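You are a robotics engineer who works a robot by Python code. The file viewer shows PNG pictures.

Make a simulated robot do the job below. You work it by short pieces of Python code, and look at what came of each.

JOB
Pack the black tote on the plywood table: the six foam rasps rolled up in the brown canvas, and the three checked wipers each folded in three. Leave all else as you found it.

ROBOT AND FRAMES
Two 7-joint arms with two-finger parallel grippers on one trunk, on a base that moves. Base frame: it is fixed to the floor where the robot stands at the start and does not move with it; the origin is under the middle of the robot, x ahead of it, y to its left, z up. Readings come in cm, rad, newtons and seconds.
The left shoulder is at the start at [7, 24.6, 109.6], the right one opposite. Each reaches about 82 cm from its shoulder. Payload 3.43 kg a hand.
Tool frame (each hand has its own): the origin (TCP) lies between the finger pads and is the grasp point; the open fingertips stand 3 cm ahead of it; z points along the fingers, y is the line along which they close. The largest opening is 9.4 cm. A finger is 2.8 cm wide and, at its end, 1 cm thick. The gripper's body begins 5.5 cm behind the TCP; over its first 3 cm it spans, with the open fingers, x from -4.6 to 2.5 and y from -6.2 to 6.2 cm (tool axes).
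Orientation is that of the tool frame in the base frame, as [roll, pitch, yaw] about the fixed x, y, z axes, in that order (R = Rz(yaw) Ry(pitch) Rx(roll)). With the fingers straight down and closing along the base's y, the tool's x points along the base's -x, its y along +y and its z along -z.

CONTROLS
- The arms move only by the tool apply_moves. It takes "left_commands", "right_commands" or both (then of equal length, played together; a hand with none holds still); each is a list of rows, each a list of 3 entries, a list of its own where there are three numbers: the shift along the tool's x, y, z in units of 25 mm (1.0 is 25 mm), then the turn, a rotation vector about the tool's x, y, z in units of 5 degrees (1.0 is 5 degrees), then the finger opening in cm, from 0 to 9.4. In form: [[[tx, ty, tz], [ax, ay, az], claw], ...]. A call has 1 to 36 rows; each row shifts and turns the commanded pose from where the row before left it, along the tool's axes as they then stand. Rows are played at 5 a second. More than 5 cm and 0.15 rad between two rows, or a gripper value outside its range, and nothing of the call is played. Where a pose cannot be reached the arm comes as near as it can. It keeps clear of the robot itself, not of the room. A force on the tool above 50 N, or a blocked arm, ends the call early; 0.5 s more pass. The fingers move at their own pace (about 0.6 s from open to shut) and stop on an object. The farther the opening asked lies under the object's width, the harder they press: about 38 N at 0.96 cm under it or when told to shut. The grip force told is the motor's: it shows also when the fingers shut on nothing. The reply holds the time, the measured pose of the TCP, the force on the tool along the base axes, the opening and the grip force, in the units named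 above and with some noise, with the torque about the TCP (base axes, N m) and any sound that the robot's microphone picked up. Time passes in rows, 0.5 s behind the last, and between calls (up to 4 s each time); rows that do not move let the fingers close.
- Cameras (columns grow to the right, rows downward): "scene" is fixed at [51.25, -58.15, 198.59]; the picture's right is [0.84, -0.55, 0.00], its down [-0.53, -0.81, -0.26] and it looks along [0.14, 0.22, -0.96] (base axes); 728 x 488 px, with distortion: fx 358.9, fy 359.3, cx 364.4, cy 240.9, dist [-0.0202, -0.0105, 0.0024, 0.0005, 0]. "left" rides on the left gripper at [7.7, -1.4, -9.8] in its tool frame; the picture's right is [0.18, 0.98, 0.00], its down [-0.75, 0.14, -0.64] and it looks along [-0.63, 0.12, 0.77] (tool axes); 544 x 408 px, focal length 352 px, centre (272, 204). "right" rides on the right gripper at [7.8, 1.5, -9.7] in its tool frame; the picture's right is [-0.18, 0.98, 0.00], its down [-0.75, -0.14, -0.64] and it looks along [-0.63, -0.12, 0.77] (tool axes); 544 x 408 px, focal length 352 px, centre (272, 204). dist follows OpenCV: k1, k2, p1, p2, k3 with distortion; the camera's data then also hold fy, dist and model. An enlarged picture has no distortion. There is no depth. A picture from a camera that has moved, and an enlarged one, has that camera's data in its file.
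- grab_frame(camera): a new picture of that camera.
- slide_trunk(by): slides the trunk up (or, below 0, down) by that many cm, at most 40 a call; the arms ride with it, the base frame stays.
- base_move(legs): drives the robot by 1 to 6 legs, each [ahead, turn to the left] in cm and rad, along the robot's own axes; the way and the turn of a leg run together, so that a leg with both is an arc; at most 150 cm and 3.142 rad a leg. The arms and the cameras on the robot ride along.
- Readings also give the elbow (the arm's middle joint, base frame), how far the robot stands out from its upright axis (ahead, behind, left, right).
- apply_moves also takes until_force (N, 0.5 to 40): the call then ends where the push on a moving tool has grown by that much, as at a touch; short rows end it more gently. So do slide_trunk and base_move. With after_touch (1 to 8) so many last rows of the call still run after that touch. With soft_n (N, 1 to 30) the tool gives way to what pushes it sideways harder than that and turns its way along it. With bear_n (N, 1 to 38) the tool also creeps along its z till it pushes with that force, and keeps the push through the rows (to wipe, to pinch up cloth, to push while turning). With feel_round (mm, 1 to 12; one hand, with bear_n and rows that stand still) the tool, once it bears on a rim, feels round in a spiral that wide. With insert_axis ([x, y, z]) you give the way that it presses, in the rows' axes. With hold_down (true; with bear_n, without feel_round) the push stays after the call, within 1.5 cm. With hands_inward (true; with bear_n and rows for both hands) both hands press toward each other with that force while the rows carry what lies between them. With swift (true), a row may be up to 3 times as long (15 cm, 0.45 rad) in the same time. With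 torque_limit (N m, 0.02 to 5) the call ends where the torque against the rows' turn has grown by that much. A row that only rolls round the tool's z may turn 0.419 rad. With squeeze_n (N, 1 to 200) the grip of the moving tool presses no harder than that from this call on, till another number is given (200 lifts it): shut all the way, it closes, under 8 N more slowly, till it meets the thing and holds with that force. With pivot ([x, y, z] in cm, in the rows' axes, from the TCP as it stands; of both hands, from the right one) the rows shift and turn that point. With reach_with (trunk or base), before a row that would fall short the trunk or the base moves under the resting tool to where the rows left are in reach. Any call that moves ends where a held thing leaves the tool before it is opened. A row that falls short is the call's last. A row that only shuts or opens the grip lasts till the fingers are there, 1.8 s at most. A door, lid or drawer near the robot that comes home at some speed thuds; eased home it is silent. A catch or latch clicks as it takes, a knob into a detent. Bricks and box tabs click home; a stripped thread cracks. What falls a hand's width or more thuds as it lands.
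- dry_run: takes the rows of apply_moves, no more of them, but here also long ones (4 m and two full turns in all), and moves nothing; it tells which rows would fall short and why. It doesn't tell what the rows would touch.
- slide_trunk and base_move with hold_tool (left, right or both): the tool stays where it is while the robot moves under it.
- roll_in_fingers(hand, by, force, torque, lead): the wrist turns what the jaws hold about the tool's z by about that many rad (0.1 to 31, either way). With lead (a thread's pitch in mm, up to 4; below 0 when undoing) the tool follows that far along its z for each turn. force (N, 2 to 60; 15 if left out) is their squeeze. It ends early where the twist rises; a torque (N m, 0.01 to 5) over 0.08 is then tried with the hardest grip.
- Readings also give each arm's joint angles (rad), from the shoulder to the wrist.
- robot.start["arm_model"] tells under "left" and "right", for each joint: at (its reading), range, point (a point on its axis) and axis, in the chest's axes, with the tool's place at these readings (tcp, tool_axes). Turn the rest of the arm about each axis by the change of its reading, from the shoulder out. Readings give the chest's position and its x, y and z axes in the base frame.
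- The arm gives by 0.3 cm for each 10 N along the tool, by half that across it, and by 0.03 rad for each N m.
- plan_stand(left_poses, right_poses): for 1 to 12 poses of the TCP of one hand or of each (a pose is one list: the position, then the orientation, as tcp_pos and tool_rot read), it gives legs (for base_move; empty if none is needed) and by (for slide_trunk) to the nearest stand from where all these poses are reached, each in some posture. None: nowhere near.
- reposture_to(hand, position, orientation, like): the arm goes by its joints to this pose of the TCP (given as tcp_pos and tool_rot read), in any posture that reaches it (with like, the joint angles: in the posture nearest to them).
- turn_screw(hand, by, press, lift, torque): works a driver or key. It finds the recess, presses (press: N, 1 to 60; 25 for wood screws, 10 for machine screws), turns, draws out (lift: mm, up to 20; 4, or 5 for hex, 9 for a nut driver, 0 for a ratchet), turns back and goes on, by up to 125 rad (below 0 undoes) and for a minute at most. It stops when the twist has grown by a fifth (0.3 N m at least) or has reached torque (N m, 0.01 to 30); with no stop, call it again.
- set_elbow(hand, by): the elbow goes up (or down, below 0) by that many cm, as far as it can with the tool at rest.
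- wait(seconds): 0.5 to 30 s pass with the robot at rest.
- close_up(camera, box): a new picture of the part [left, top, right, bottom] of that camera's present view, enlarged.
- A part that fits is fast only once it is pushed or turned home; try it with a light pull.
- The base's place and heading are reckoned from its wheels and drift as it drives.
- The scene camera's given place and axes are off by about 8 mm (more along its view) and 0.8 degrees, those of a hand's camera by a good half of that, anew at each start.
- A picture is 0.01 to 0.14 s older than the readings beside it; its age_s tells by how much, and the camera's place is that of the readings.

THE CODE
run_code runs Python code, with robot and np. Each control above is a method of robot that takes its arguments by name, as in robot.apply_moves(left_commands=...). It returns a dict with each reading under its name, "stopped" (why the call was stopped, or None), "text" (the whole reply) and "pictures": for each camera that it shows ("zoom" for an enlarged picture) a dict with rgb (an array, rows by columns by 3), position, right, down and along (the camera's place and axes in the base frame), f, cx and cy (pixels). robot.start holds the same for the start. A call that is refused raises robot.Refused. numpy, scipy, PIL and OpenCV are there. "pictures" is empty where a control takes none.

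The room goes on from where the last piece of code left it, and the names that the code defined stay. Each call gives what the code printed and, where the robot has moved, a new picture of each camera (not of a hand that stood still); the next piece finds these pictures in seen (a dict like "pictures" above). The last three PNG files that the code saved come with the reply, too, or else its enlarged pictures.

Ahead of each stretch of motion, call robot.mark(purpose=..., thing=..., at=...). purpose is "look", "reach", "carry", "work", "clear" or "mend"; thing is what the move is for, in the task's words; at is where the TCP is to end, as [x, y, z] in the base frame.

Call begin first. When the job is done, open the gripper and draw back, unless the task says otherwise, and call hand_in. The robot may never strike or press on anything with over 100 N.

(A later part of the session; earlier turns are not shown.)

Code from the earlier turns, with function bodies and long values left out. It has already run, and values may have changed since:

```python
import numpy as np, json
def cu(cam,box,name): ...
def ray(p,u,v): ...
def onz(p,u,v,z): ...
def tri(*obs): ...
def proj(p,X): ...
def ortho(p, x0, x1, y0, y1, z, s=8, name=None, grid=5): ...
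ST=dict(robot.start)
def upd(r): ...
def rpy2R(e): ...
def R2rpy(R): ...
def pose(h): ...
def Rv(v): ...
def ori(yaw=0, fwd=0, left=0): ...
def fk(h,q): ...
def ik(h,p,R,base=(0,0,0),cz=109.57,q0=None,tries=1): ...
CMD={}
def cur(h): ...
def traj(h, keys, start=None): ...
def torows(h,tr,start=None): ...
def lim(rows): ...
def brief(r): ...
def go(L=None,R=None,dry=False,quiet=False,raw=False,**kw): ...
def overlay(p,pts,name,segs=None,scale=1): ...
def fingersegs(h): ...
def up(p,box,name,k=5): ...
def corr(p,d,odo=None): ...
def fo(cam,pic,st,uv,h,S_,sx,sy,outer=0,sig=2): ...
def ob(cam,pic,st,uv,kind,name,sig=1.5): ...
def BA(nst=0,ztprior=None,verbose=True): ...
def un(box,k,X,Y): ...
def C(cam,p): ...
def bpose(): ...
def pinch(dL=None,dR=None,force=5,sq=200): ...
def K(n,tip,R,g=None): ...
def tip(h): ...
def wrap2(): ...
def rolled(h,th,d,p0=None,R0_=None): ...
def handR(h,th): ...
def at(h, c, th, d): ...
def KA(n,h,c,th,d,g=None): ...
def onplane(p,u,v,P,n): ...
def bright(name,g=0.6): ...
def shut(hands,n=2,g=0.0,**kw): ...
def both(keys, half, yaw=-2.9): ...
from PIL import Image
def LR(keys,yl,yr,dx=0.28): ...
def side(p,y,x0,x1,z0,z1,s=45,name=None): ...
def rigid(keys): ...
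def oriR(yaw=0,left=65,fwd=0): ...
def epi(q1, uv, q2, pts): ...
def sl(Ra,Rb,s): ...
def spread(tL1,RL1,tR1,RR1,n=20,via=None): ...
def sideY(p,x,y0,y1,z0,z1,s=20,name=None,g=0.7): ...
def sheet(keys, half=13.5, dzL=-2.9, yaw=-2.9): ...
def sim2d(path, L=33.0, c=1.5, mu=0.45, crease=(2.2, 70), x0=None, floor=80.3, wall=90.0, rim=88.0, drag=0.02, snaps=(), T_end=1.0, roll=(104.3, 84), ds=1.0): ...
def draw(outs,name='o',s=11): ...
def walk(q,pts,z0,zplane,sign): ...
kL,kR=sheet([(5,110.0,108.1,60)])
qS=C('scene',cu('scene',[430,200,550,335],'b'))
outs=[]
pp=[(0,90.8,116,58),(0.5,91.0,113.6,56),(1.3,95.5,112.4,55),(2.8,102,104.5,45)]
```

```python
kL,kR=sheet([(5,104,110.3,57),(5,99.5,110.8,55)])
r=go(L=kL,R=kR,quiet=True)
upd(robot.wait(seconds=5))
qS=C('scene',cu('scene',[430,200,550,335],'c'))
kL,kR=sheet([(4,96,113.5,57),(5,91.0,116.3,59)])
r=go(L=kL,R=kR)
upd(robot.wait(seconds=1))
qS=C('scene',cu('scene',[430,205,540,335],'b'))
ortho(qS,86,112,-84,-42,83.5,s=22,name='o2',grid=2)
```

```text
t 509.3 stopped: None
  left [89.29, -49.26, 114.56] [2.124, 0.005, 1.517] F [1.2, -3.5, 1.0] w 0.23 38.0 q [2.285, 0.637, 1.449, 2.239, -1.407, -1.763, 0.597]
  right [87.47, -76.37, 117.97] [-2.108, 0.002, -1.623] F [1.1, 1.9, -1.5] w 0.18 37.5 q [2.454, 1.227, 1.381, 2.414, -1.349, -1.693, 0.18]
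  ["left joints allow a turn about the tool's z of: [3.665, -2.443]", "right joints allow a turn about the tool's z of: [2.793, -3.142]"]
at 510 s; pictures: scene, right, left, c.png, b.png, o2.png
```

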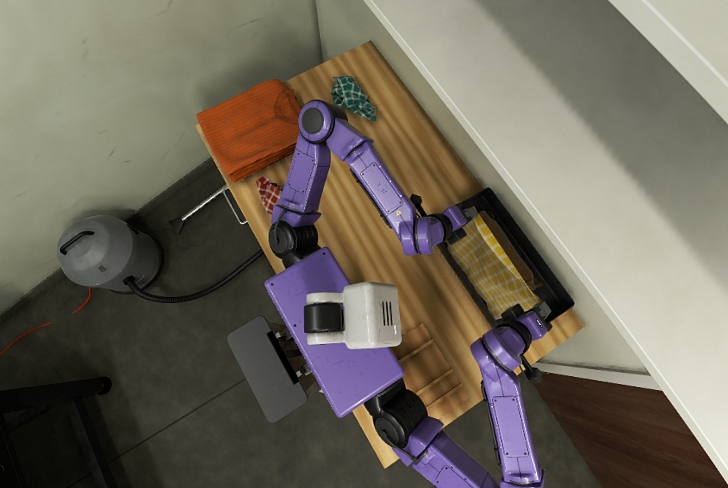

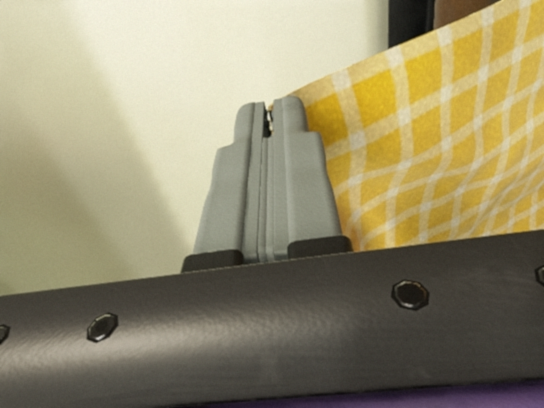

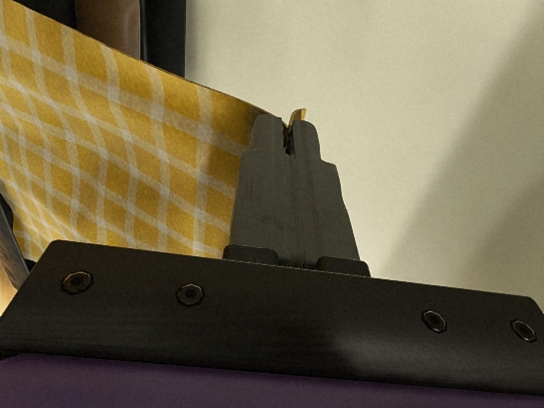

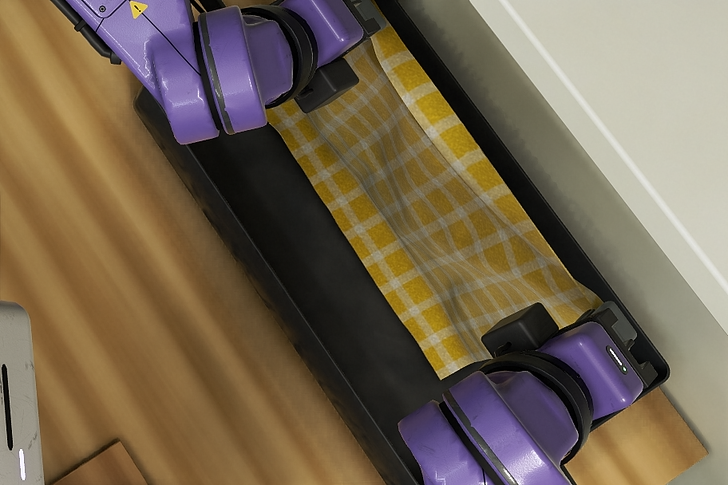

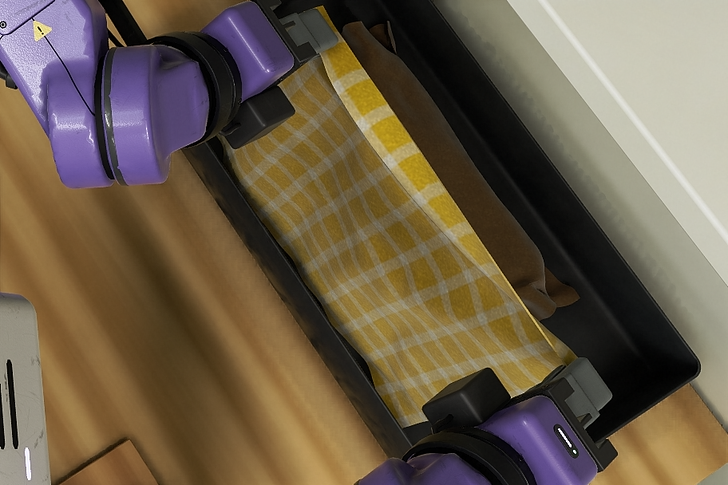

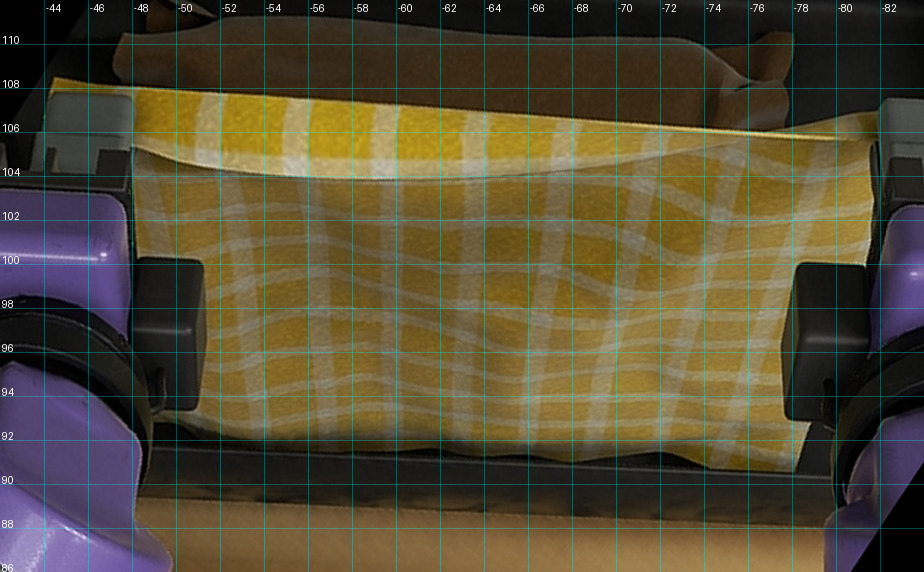

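```python
robot.mark(purpose='work',thing='yellow checked wiper, first third',at=[98,-76.8,106.5])
kL,kR=sheet([(3,91.0,113.6,56),(6,96.3,112.4,55),(3,98.3,110.3,52)])
r=go(L=kL,R=kR)
qS=C('scene',cu('scene',[430,205,540,335],'b'))
ortho(qS,86,112,-84,-42,80.6,s=22,name='o2',grid=2); bright('o2',0.8)
```

```text
t 513.4 stopped: None
  left [96.78, -49.34, 108.85] [2.243, 0.005, 1.517] F [0.8, -2.6, 1.2] w 0.23 38.2 q [2.093, 0.597, 1.384, 2.033, -1.559, -1.602, 0.405]
  right [94.94, -76.36, 112.24] [-2.231, 0.004, -1.623] F [0.7, 1.7, -1.1] w 0.18 37.9 q [2.265, 1.101, 1.295, 2.213, -1.504, -1.524, 0.08]
  ["left joints allow a turn about the tool's z of: [3.316, -2.618]", "right joints allow a turn about the tool's z of: [2.793, -2.967]"]
at 513 s; pictures: scene, right, left, b.png, o2.png
```

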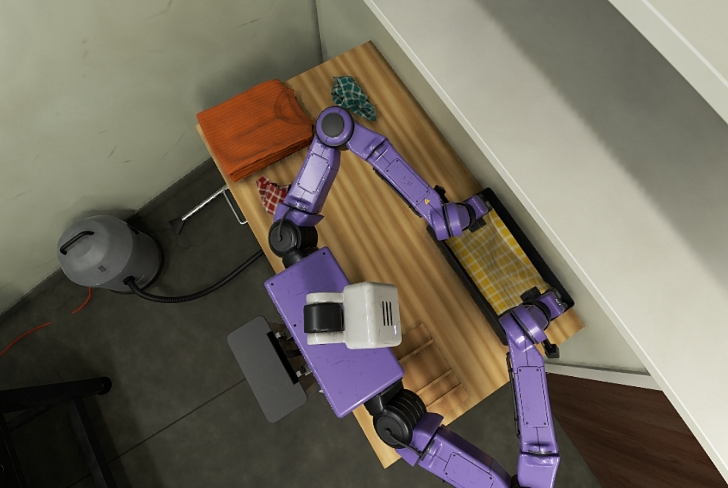

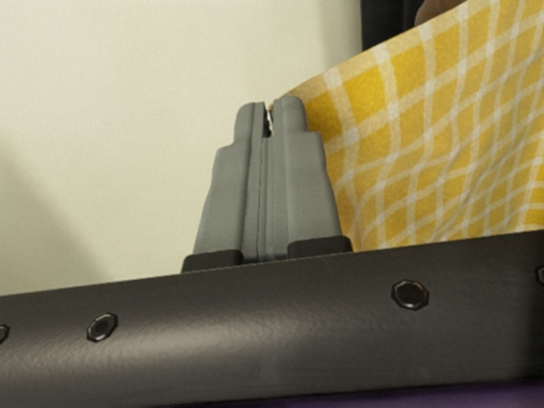

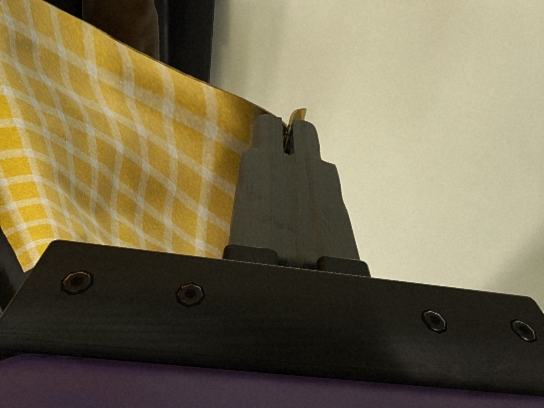

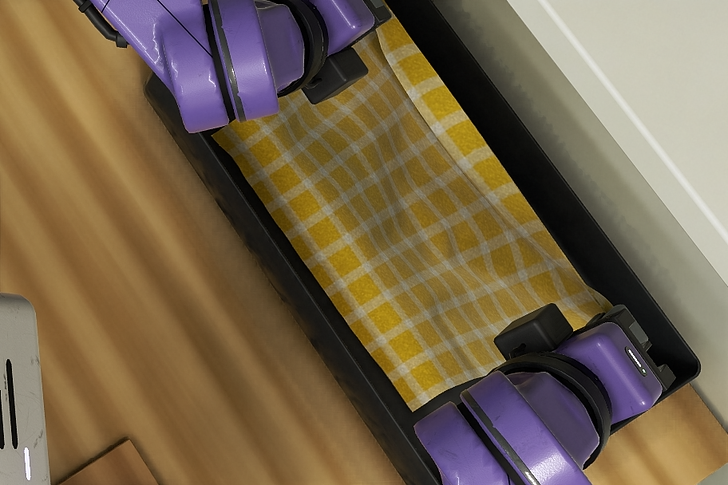

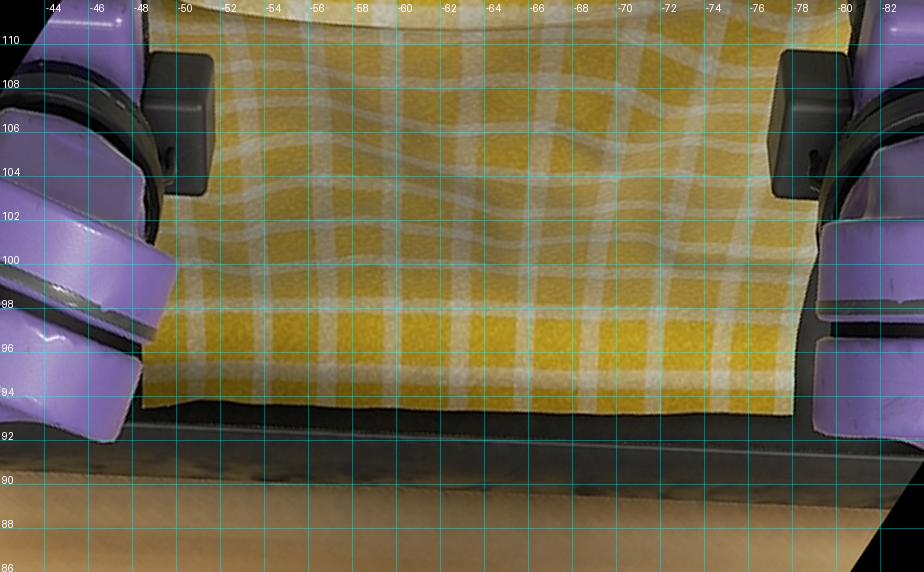

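```python
pre=[(0,93.4,116,58),(0.6,94.5,113.6,56),(1.8,98.3,112.2,55),(2.4,99.3,110.3,52),(2.8,99.3,110.3,52)]
def folds(X,L=33.3):
    ds=L/(len(X)-1); x=X[:,0]; n=len(x)
    i1=n//2+np.argmax(x[n//2:]); i2=n//6+np.argmin(x[n//6:i1])
    return dict(edge=round(x[-1],1),far=(round(x[i1],1),round(L-i1*ds,1)),near=(round(x[i2],1),round(i2*ds+1.2,1)),top=round(x[0]+1.2,1))
outs=[]
for mu,c,rest in[(0.6,1.6,[(4.3,103,103.2,43),(6.3,92.5,93,24),(8.3,102.5,82.3,5)]),
                 (0.6,1.6,[(4.3,102,103.2,43),(6.3,91.5,94,24),(8.3,102.5,82.3,5)]),
                 (0.6,1.6,[(4.3,104,103.2,43),(6.3,93.5,93,24),(8.3,103,82.3,5)]),
                 (0.35,1.9,[(4.3,103,103.2,43),(6.3,92.5,93,24),(8.3,102.5,82.3,5)])]:
    o=sim2d(pre+rest,L=33.3,crease=None,mu=mu,c=c,snaps=(2.8,4.3,5.3,6.3,7.3),T_end=0.4,ds=0.6); outs.append(o); print(np.round(o[0][-1],1),folds(o[-1]))
draw(outs)
```

```text
[94.  80.4] {'edge': np.float64(93.9), 'far': (np.float64(104.3), np.float64(10.7)), 'near': (np.float64(93.3), np.float64(11.9)), 'top': np.float64(103.7)}
[94.  80.4] {'edge': np.float64(94.0), 'far': (np.float64(103.9), np.float64(10.1)), 'near': (np.float64(92.8), np.float64(11.9)), 'top': np.float64(103.7)}
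[94.  80.4] {'edge': np.float64(93.8), 'far': (np.float64(104.3), np.float64(10.7)), 'near': (np.float64(93.4), np.float64(11.9)), 'top': np.float64(104.2)}
[101.   80.4] {'edge': np.float64(103.6), 'far': (np.float64(103.6), np.float64(0.0)), 'near': (np.float64(90.1), np.float64(18.4)), 'top': np.float64(103.7)}
at 513 s; pictures: o.png
```

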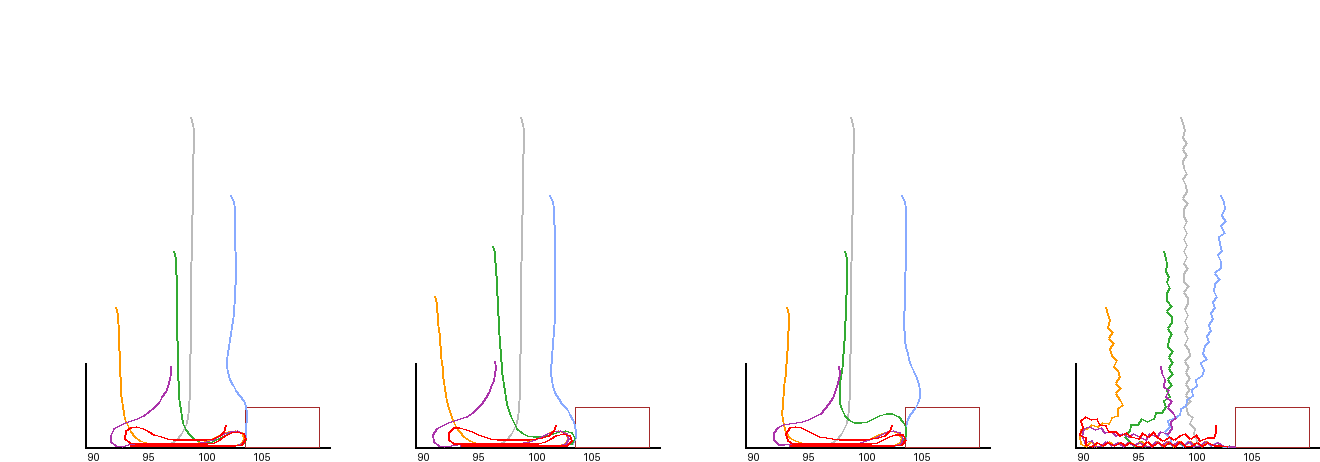

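```python
robot.mark(purpose='work',thing='yellow checked wiper, second third',at=[90.3,-76.4,95.8])
kL,kR=sheet([(7,102.6,103.6,43),(11,92.3,93.2,24)])
go(L=kL,R=kR,dry=True)
r=go(L=kL,R=kR)
qS=C('scene',cu('scene',[430,190,560,340],'b'))
```

```text
{'left_commands': array([1.61, 0.03]), 'right_commands': array([1.61, 0.03])} 18 every row is in reach
t 517.5 stopped: None
  left [91.77, -49.42, 92.64] [2.73, 0.007, 1.517] F [0.4, -1.2, 0.9] w 0.23 38.0 q [1.871, 0.559, 1.281, 2.011, -1.365, -1.525, 0.349]
  right [90.14, -76.39, 96.06] [-2.723, 0.004, -1.621] F [0.7, 0.7, -0.5] w 0.18 38.0 q [2.082, 1.101, 1.145, 2.231, -1.311, -1.525, 0.051]
  ["left joints allow a turn about the tool's z of: [3.316, -3.665]", "right joints allow a turn about the tool's z of: [2.967, -2.967]"]
at 518 s; pictures: scene, right, left, b.png
```

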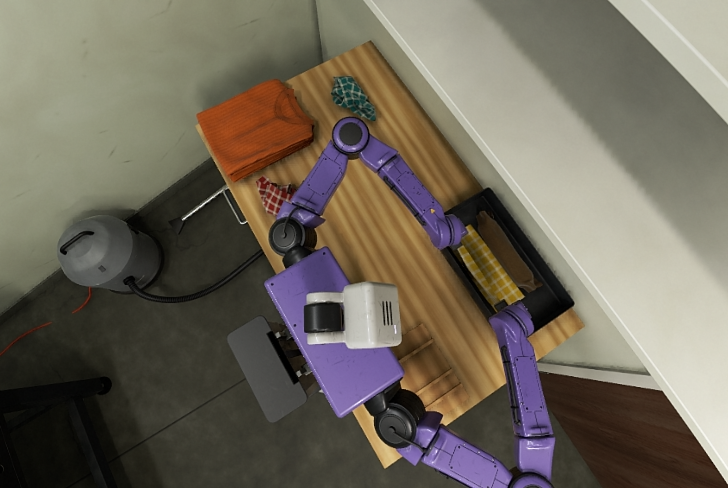

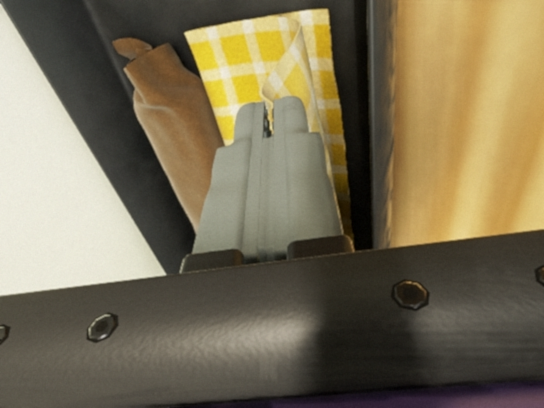

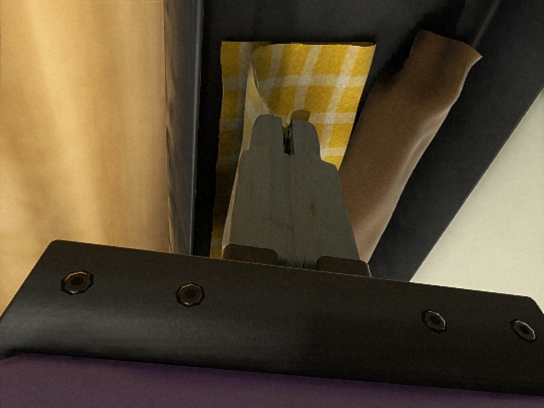

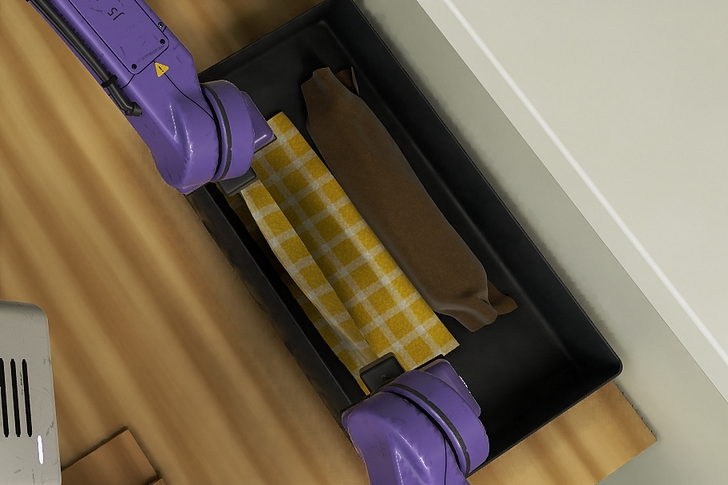

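```python
qL=C('left',seen['left']); qR=C('right',seen['right'])
a=ortho(qL,88,110,-62,-44,80.7,s=28,grid=1); b=ortho(qR,88,110,-82,-64,80.7,s=28,grid=1)
Image.fromarray(np.hstack([np.array(a),np.array(b)])).save('o.png')
ortho(qS,88,112,-84,-42,81.2,s=22,name='o2',grid=2)
```

```text
at 518 s; pictures: o.png, o2.png
```

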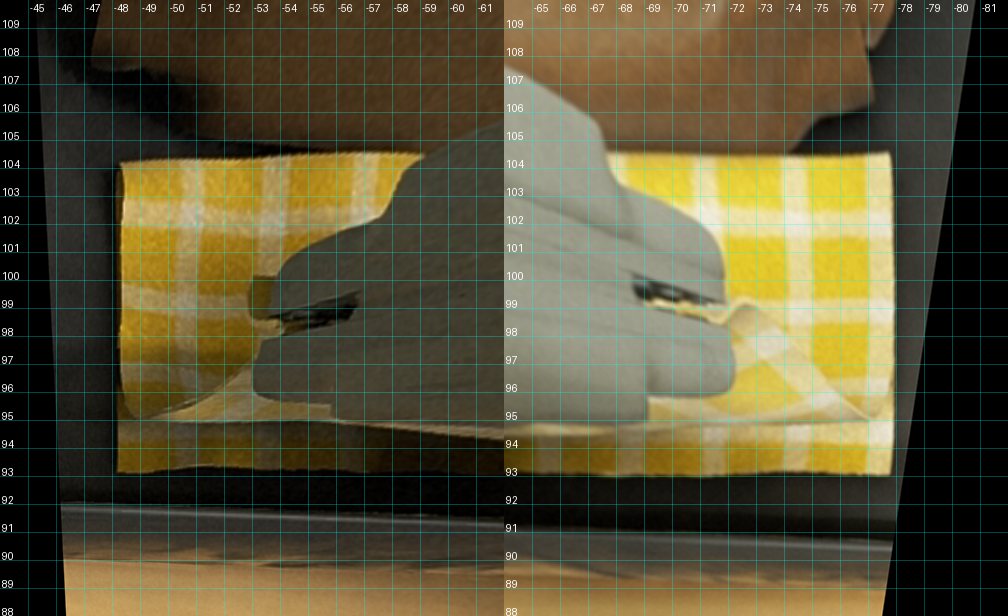

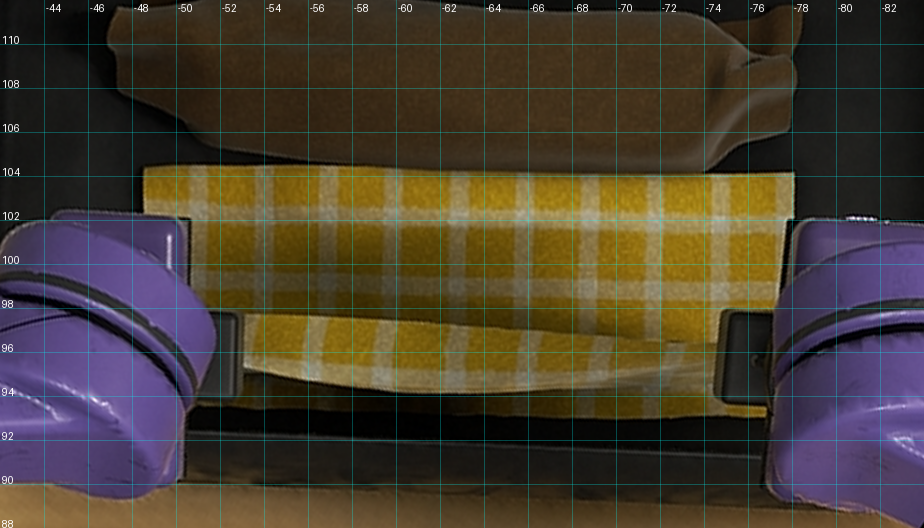

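```python
robot.mark(purpose='work',thing='yellow checked wiper, last third',at=[103.6,-76.5,85.3])
kL,kR=sheet([(2,92.9,91.7,19),(5,97.6,87.4,4),(6,103.0,82.5,-15,-3.0,-0.6)],yaw=-1.0)
go(L=kL,R=kR,dry=True)
r=go(L=kL,R=kR)
qS=C('scene',cu('scene',[435,195,555,330],'b'))
ortho(qS,88,112,-84,-42,81.5,s=22,name='o2',grid=2)
```

```text
{'left_commands': array([1.64, 0.06]), 'right_commands': array([1.64, 0.06])} 13 every row is in reach
t 520.7 stopped: None
  left [100.88, -49.45, 84.33] [-2.871, 0.003, 1.552] F [-1.0, -1.1, 0.8] w 0.23 38.1 q [1.564, 0.127, 1.314, 0.871, -0.611, -1.911, -0.241]
  right [103.24, -76.46, 85.55] [2.885, 0.0, -1.587] F [0.1, 0.4, -0.1] w 0.18 37.5 q [1.66, 0.391, 1.157, 0.906, -0.545, -1.897, -0.525]
  ["left joints allow a turn about the tool's z of: [2.967, -3.665]", "right joints allow a turn about the tool's z of: [4.014, -2.793]"]
at 521 s; pictures: scene, right, left, b.png, o2.png
```

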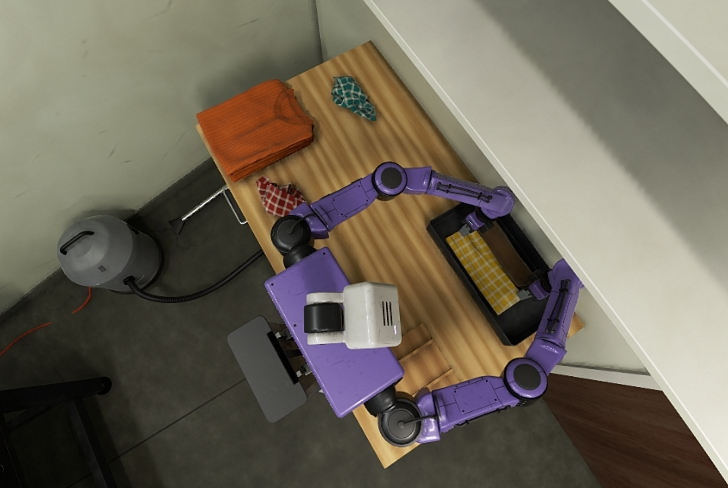

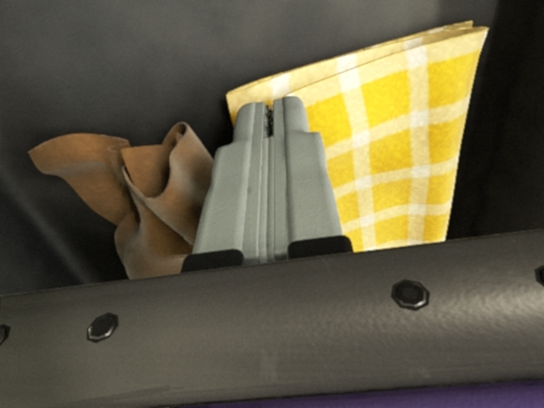

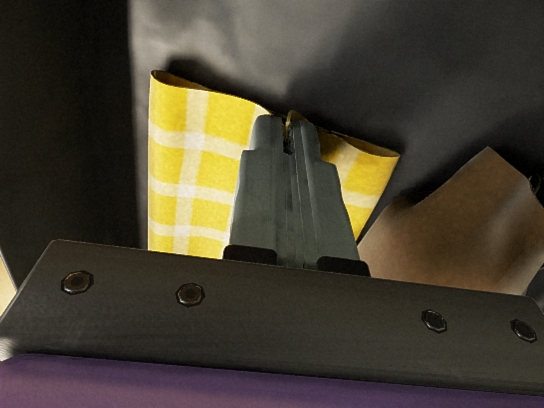

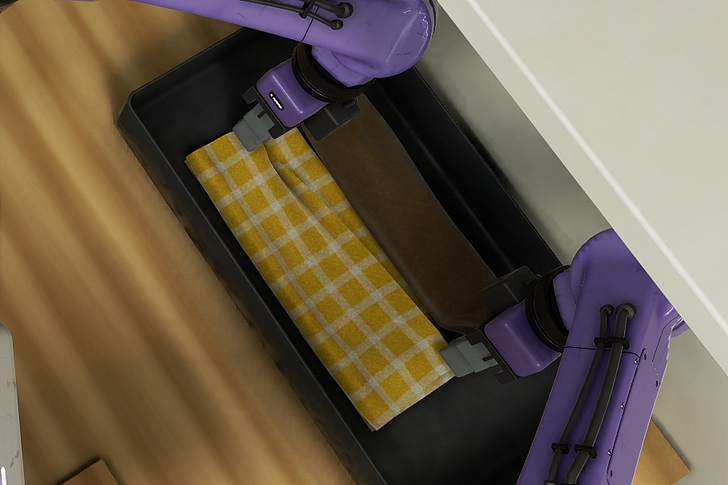

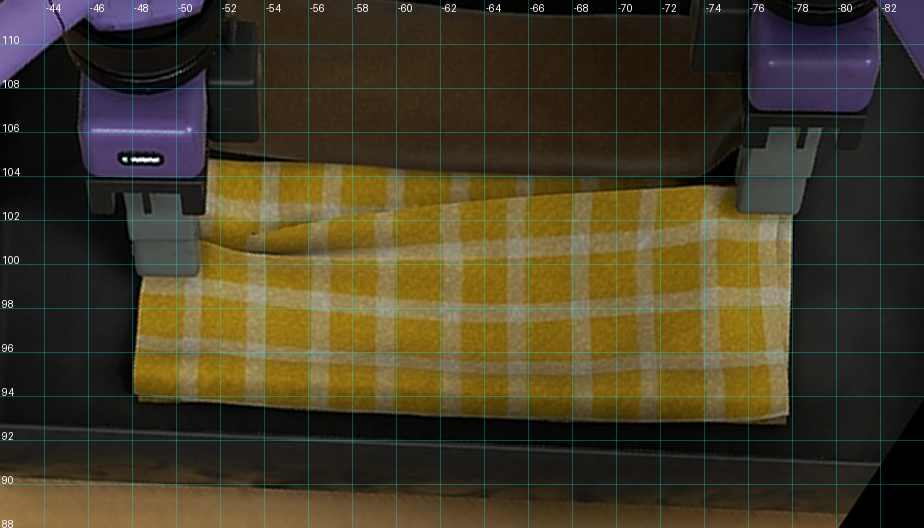

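```python
robot.mark(purpose='clear',thing='yellow checked wiper',at=[104,-76.5,88])
tl=tip('left'); tr=tip('right'); RLe=Rv([0,0,np.radians(-1)])@ori(-90,-8); RRe=Rv([0,0,np.radians(-1)])@ori(90,-15)
kL=[K(1,tl+[0.2,0,-0.1],RLe,0),K(4,tl+[1.9,0,-0.1],RLe,3.6)]
kR=[K(1,tr+[0.1,0,-0.3],RRe,0),K(4,tr+[0.9,-0.3,-0.3],RRe,1.5)]
r=go(L=kL,R=kR,squeeze_n=200)
qS=C('scene',cu('scene',[435,195,555,330],'b'))
cu('left',[170,40,420,220],'l')
```

```text
t 522.2 stopped: None
  left [102.28, -49.48, 84.09] [-2.999, 0.002, 1.552] F [-2.4, -1.1, 5.3] w 3.6 0.0 q [1.564, 0.166, 1.332, 0.949, -0.78, -1.778, -0.258]
  right [103.88, -76.76, 85.39] [2.88, 0.003, -1.586] F [-0.4, 1.3, -0.4] w 1.48 0.0 q [1.639, 0.36, 1.159, 0.831, -0.532, -1.915, -0.555]
  ["left joints allow a turn about the tool's z of: [2.967, -3.84]", "right joints allow a turn about the tool's z of: [4.014, -2.618]"]
at 522 s; pictures: scene, right, left, b.png, l.png
```

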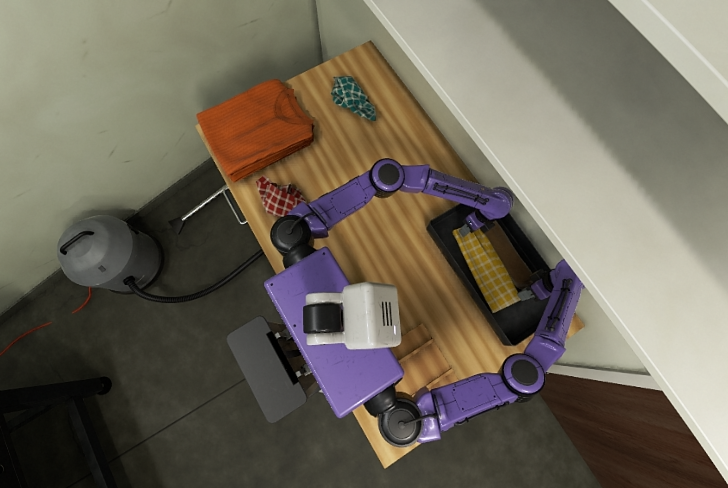

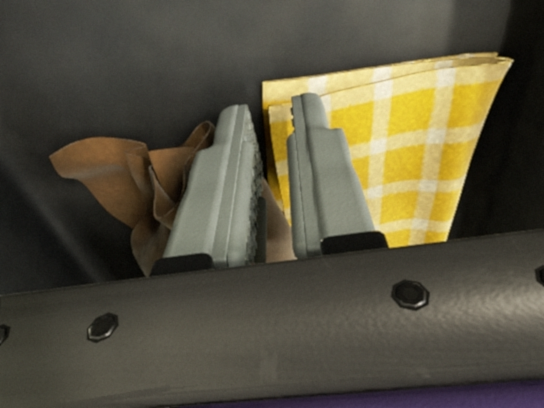

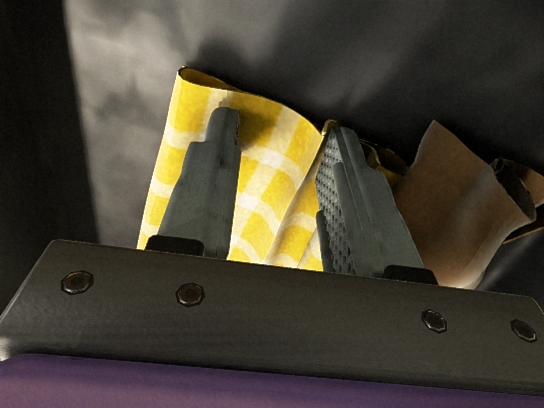

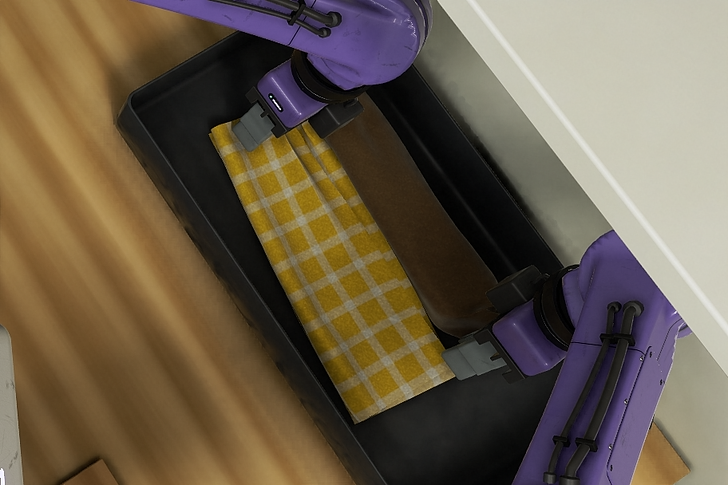

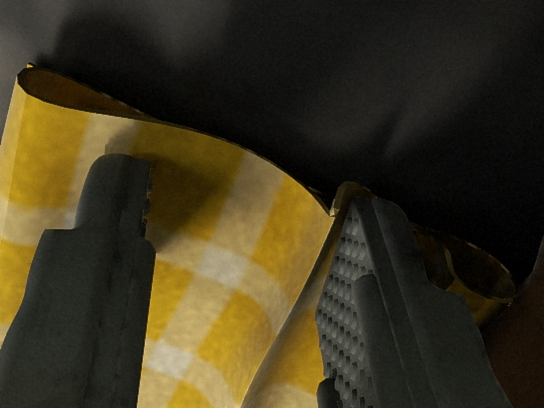

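```python
robot.mark(purpose='mend',thing='left corner of the yellow checked wiper',at=[100.9,-49.5,83.8])
tl=tip('left'); tr=tip('right'); print(tl)
RL0=Rv([0,0,np.radians(-1)])@ori(-90,0)
kL=[K(5,tl+[-2.4,0,-0.02],RLe,3.6)]
kR=[K(2,tr+[-0.2,-0.6,3.5],RRe,1.5),K(3,tr+[-3,0,10.5],Rv([0,0,np.radians(-1)])@ori(90,-5),2.5)]
r=go(L=kL,R=kR)
qS=C('scene',cu('scene',[435,195,555,330],'b'))
cu('left',[150,40,420,220],'l')
ortho(qS,88,112,-84,-42,81.2,s=22,name='o2',grid=2)
```

```text
[101.85 -49.48  81.12]
t 523.9 stopped: None
  left [99.83, -49.56, 84.06] [-3.004, 0.005, 1.552] F [0.9, -0.6, 8.7] w 3.62 0.0 q [1.595, 0.244, 1.311, 1.133, -0.799, -1.728, -0.185]
  right [100.08, -76.75, 96.12] [3.054, 0.0, -1.588] F [0.4, 0.4, -0.6] w 2.48 0.1 q [1.936, 0.63, 1.168, 1.356, -0.602, -1.859, -0.344]
  ["left joints allow a turn about the tool's z of: [2.967, -3.84]", "right joints allow a turn about the tool's z of: [4.363, -3.316]"]
at 524 s; pictures: scene, right, left, b.png, l.png, o2.png
```

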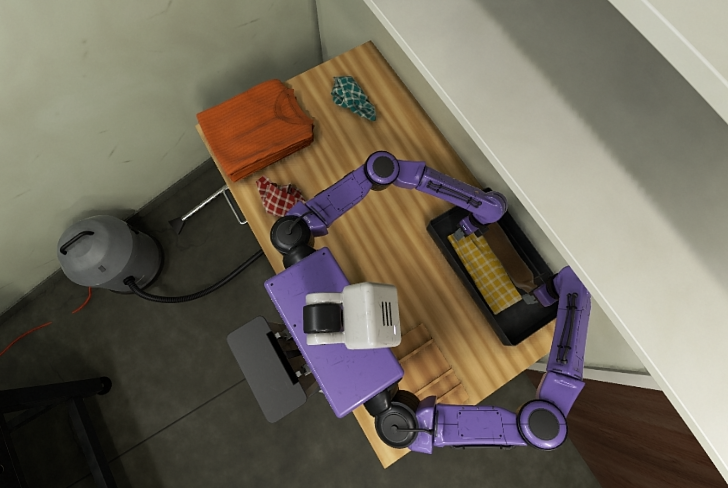

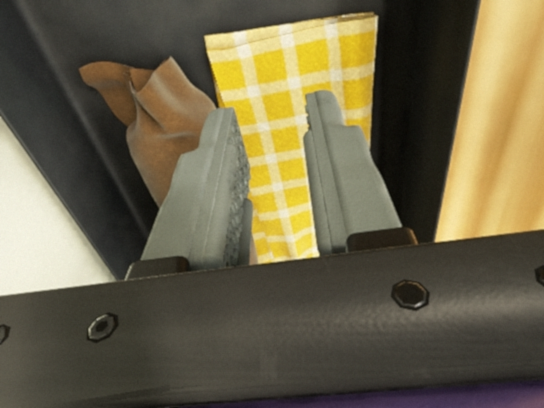

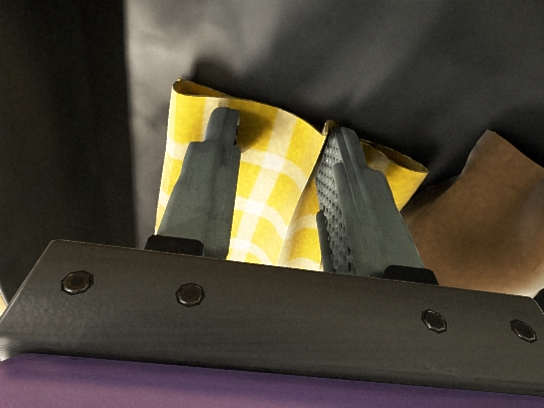

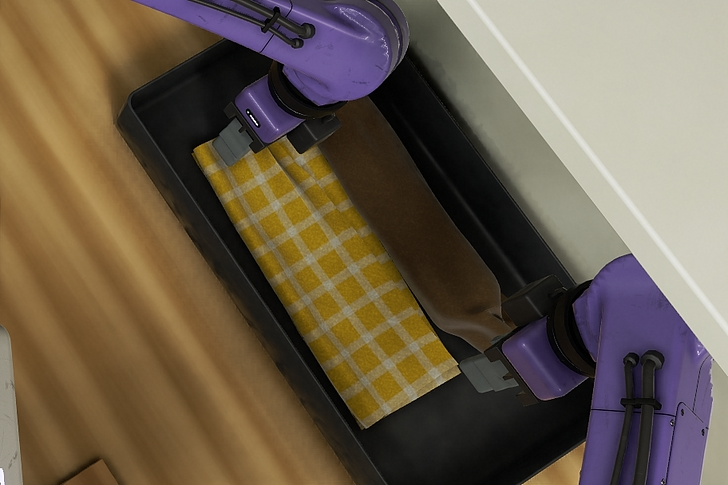

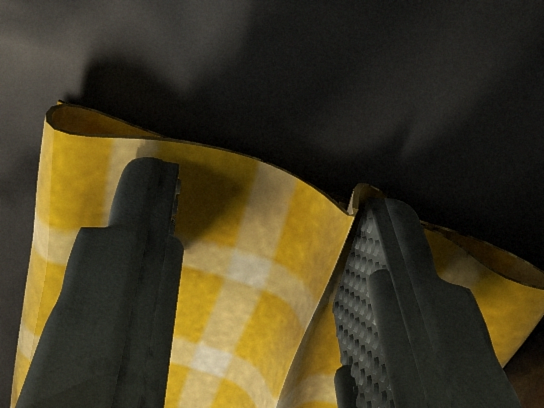

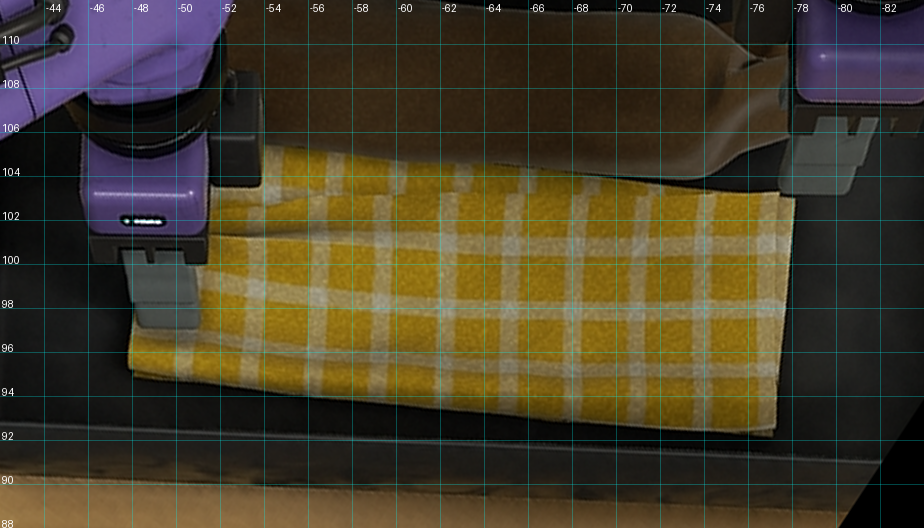

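```python
tl=tip('left'); print(tl)
r=go(L=[K(3,(99.45,-49.55,80.8),RL0,3.6)],quiet=True); print(tip('left'),ST['left_ft_force'])
r=upd(robot.apply_moves(left_commands=[[[0,0,0],[0,0,0],3.6]]*3,bear_n=5)); CMD.pop('left',None); print(tip('left'),ST['left_ft_force'])
tl=tip('left')
r=go(L=[K(6,tl+[0.3,0,-0.03],RL0,6.7)])
qS=C('scene',cu('scene',[435,195,555,330],'b'))
cu('left',[130,40,440,240],'l')
```

```text
[ 99.42 -49.57  81.09]
[ 99.35 -49.6   80.75] [1.2, 0.1, 7.9]
[ 99.33 -49.58  80.77] [1.0, -1.0, 5.5]
t 527.3 stopped: None
  left [99.52, -49.6, 83.76] [-3.135, 0.0, 1.55] F [-1.8, 0.0, 6.6] w 6.7 0.0 q [1.63, 0.304, 1.274, 1.297, -0.963, -1.578, -0.136]
  right [100.01, -76.73, 96.15] [3.054, 0.0, -1.586] F [0.2, 0.4, -0.7] w 2.48 0.1 q [1.936, 0.63, 1.168, 1.356, -0.6, -1.859, -0.344]
  ["left joints allow a turn about the tool's z of: [2.967, -3.84]"]
at 527 s; pictures: scene, left, b.png, l.png
```

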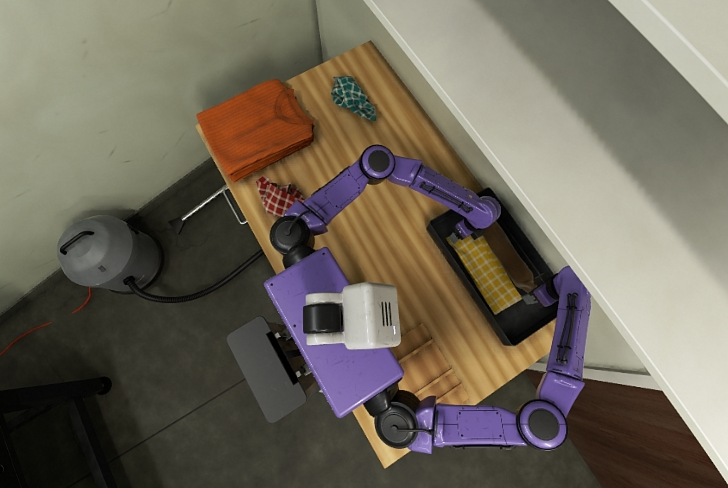

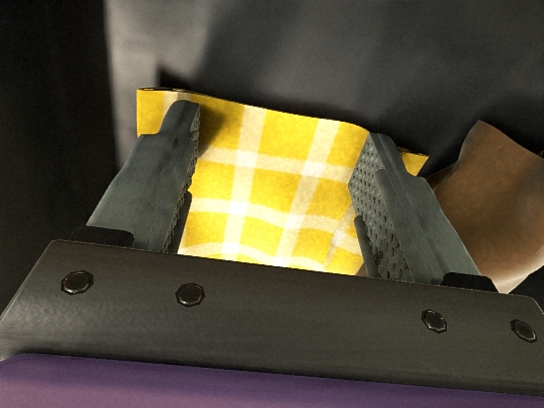

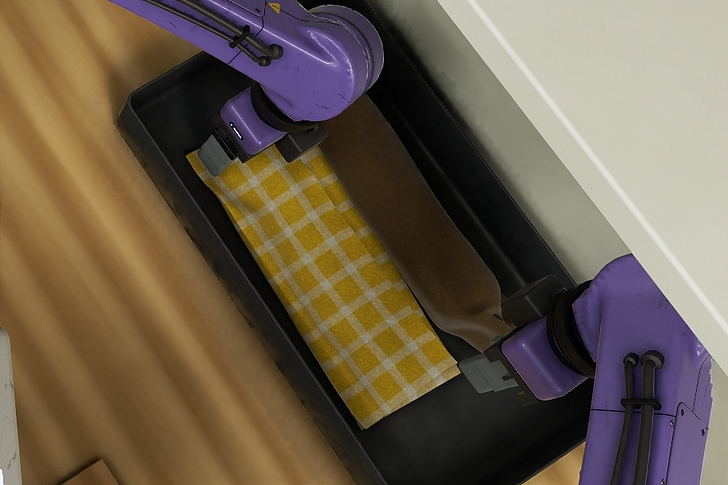

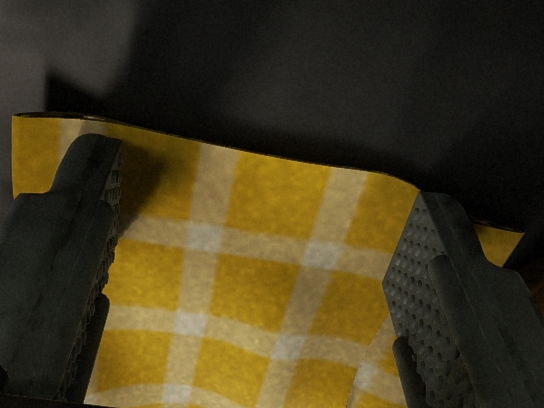

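```python
robot.mark(purpose='clear',thing='yellow checked wiper',at=[94,-36,98])
tl=tip('left')
kL=[K(2,tl+[0.2,0,2.5],RL0,6.7),K(3,tl+[-0.5,2,11],RL0,4.5),K(5,(94,-34,95),RL0,3.0)]
kR=[K(5,(91,-73,96),oriR(8,22),3),K(5,(85,-66,98),oriR(15,48),3)]
go(L=kL,R=kR,dry=True)
r=go(L=kL,R=kR)
qS=C('scene',cu('scene',[435,195,555,330],'b'))
ortho(qS,88,114,-84,-42,81.2,s=22,name='o2',grid=2)
```

```text
{'left_commands': array([3.88, 0.  ]), 'right_commands': array([2.34, 0.09])} 10 every row is in reach
t 529.9 stopped: None
  left [94.04, -34.03, 97.86] [-3.136, 0.003, 1.548] F [-0.8, -0.7, 0.4] w 3.04 0.1 q [1.957, 0.866, 1.297, 1.777, -0.719, -1.878, -0.094]
  right [85.32, -68.12, 100.11] [-3.138, 0.838, -1.311] F [1.2, 2.5, 0.4] w 2.98 0.1 q [1.784, 1.136, 1.415, 1.977, -0.325, -1.382, -0.789]
  ["left joints allow a turn about the tool's z of: [3.491, -4.363]", "right joints allow a turn about the tool's z of: [4.887, -2.618]"]
at 530 s; pictures: scene, right, left, b.png, o2.png
```

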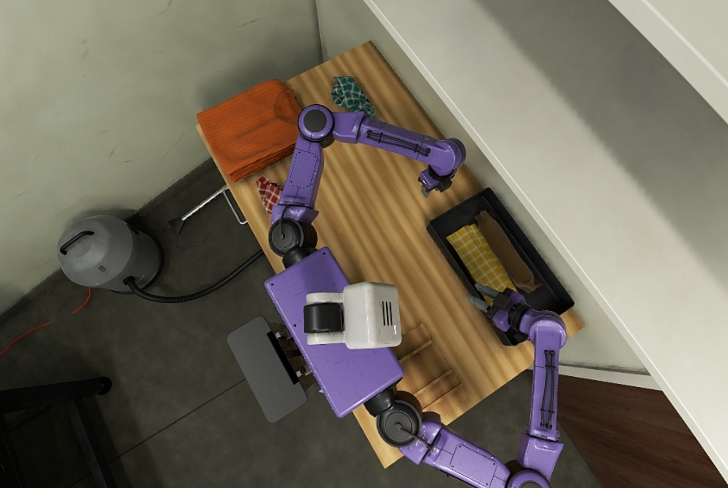

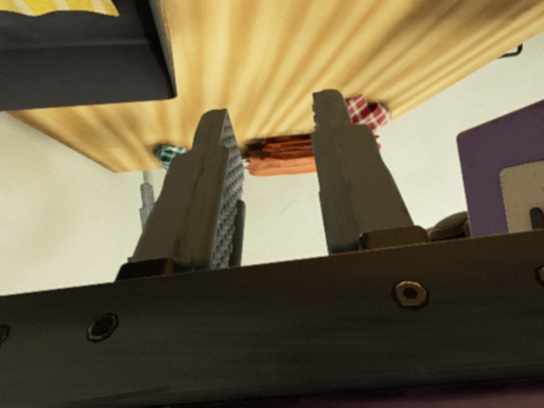

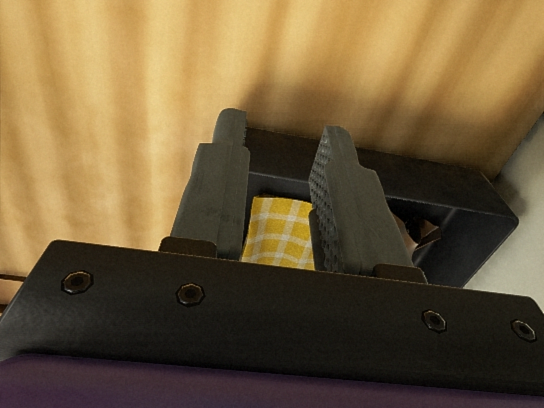

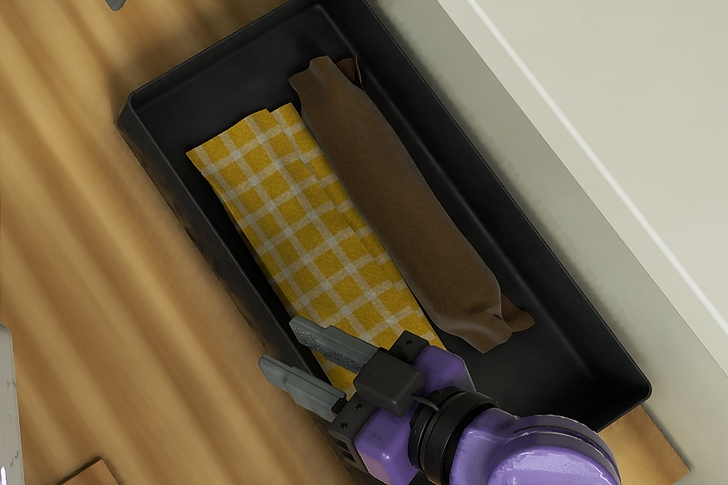

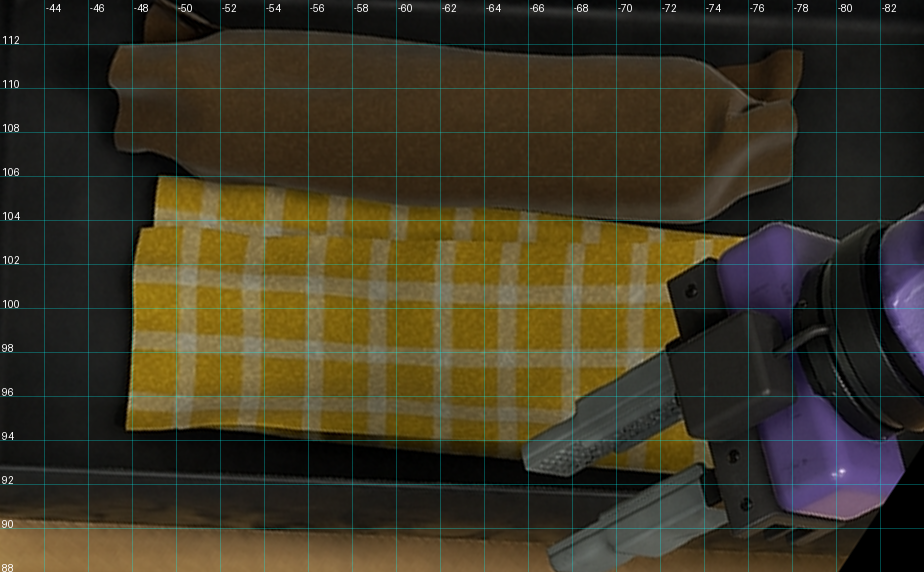

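```python
qt=C('scene',cu('scene',[325,68,385,128],'t'))
ortho(qt,86,108,2,32,82,s=32,name='o',grid=1); bright('o',0.75)
p=cu('right',[130,120,220,190],'a'); Image.open('a.png').rotate(180).save('a.png')
```

```text
at 530 s; pictures: t.png, o.png, a.png
```

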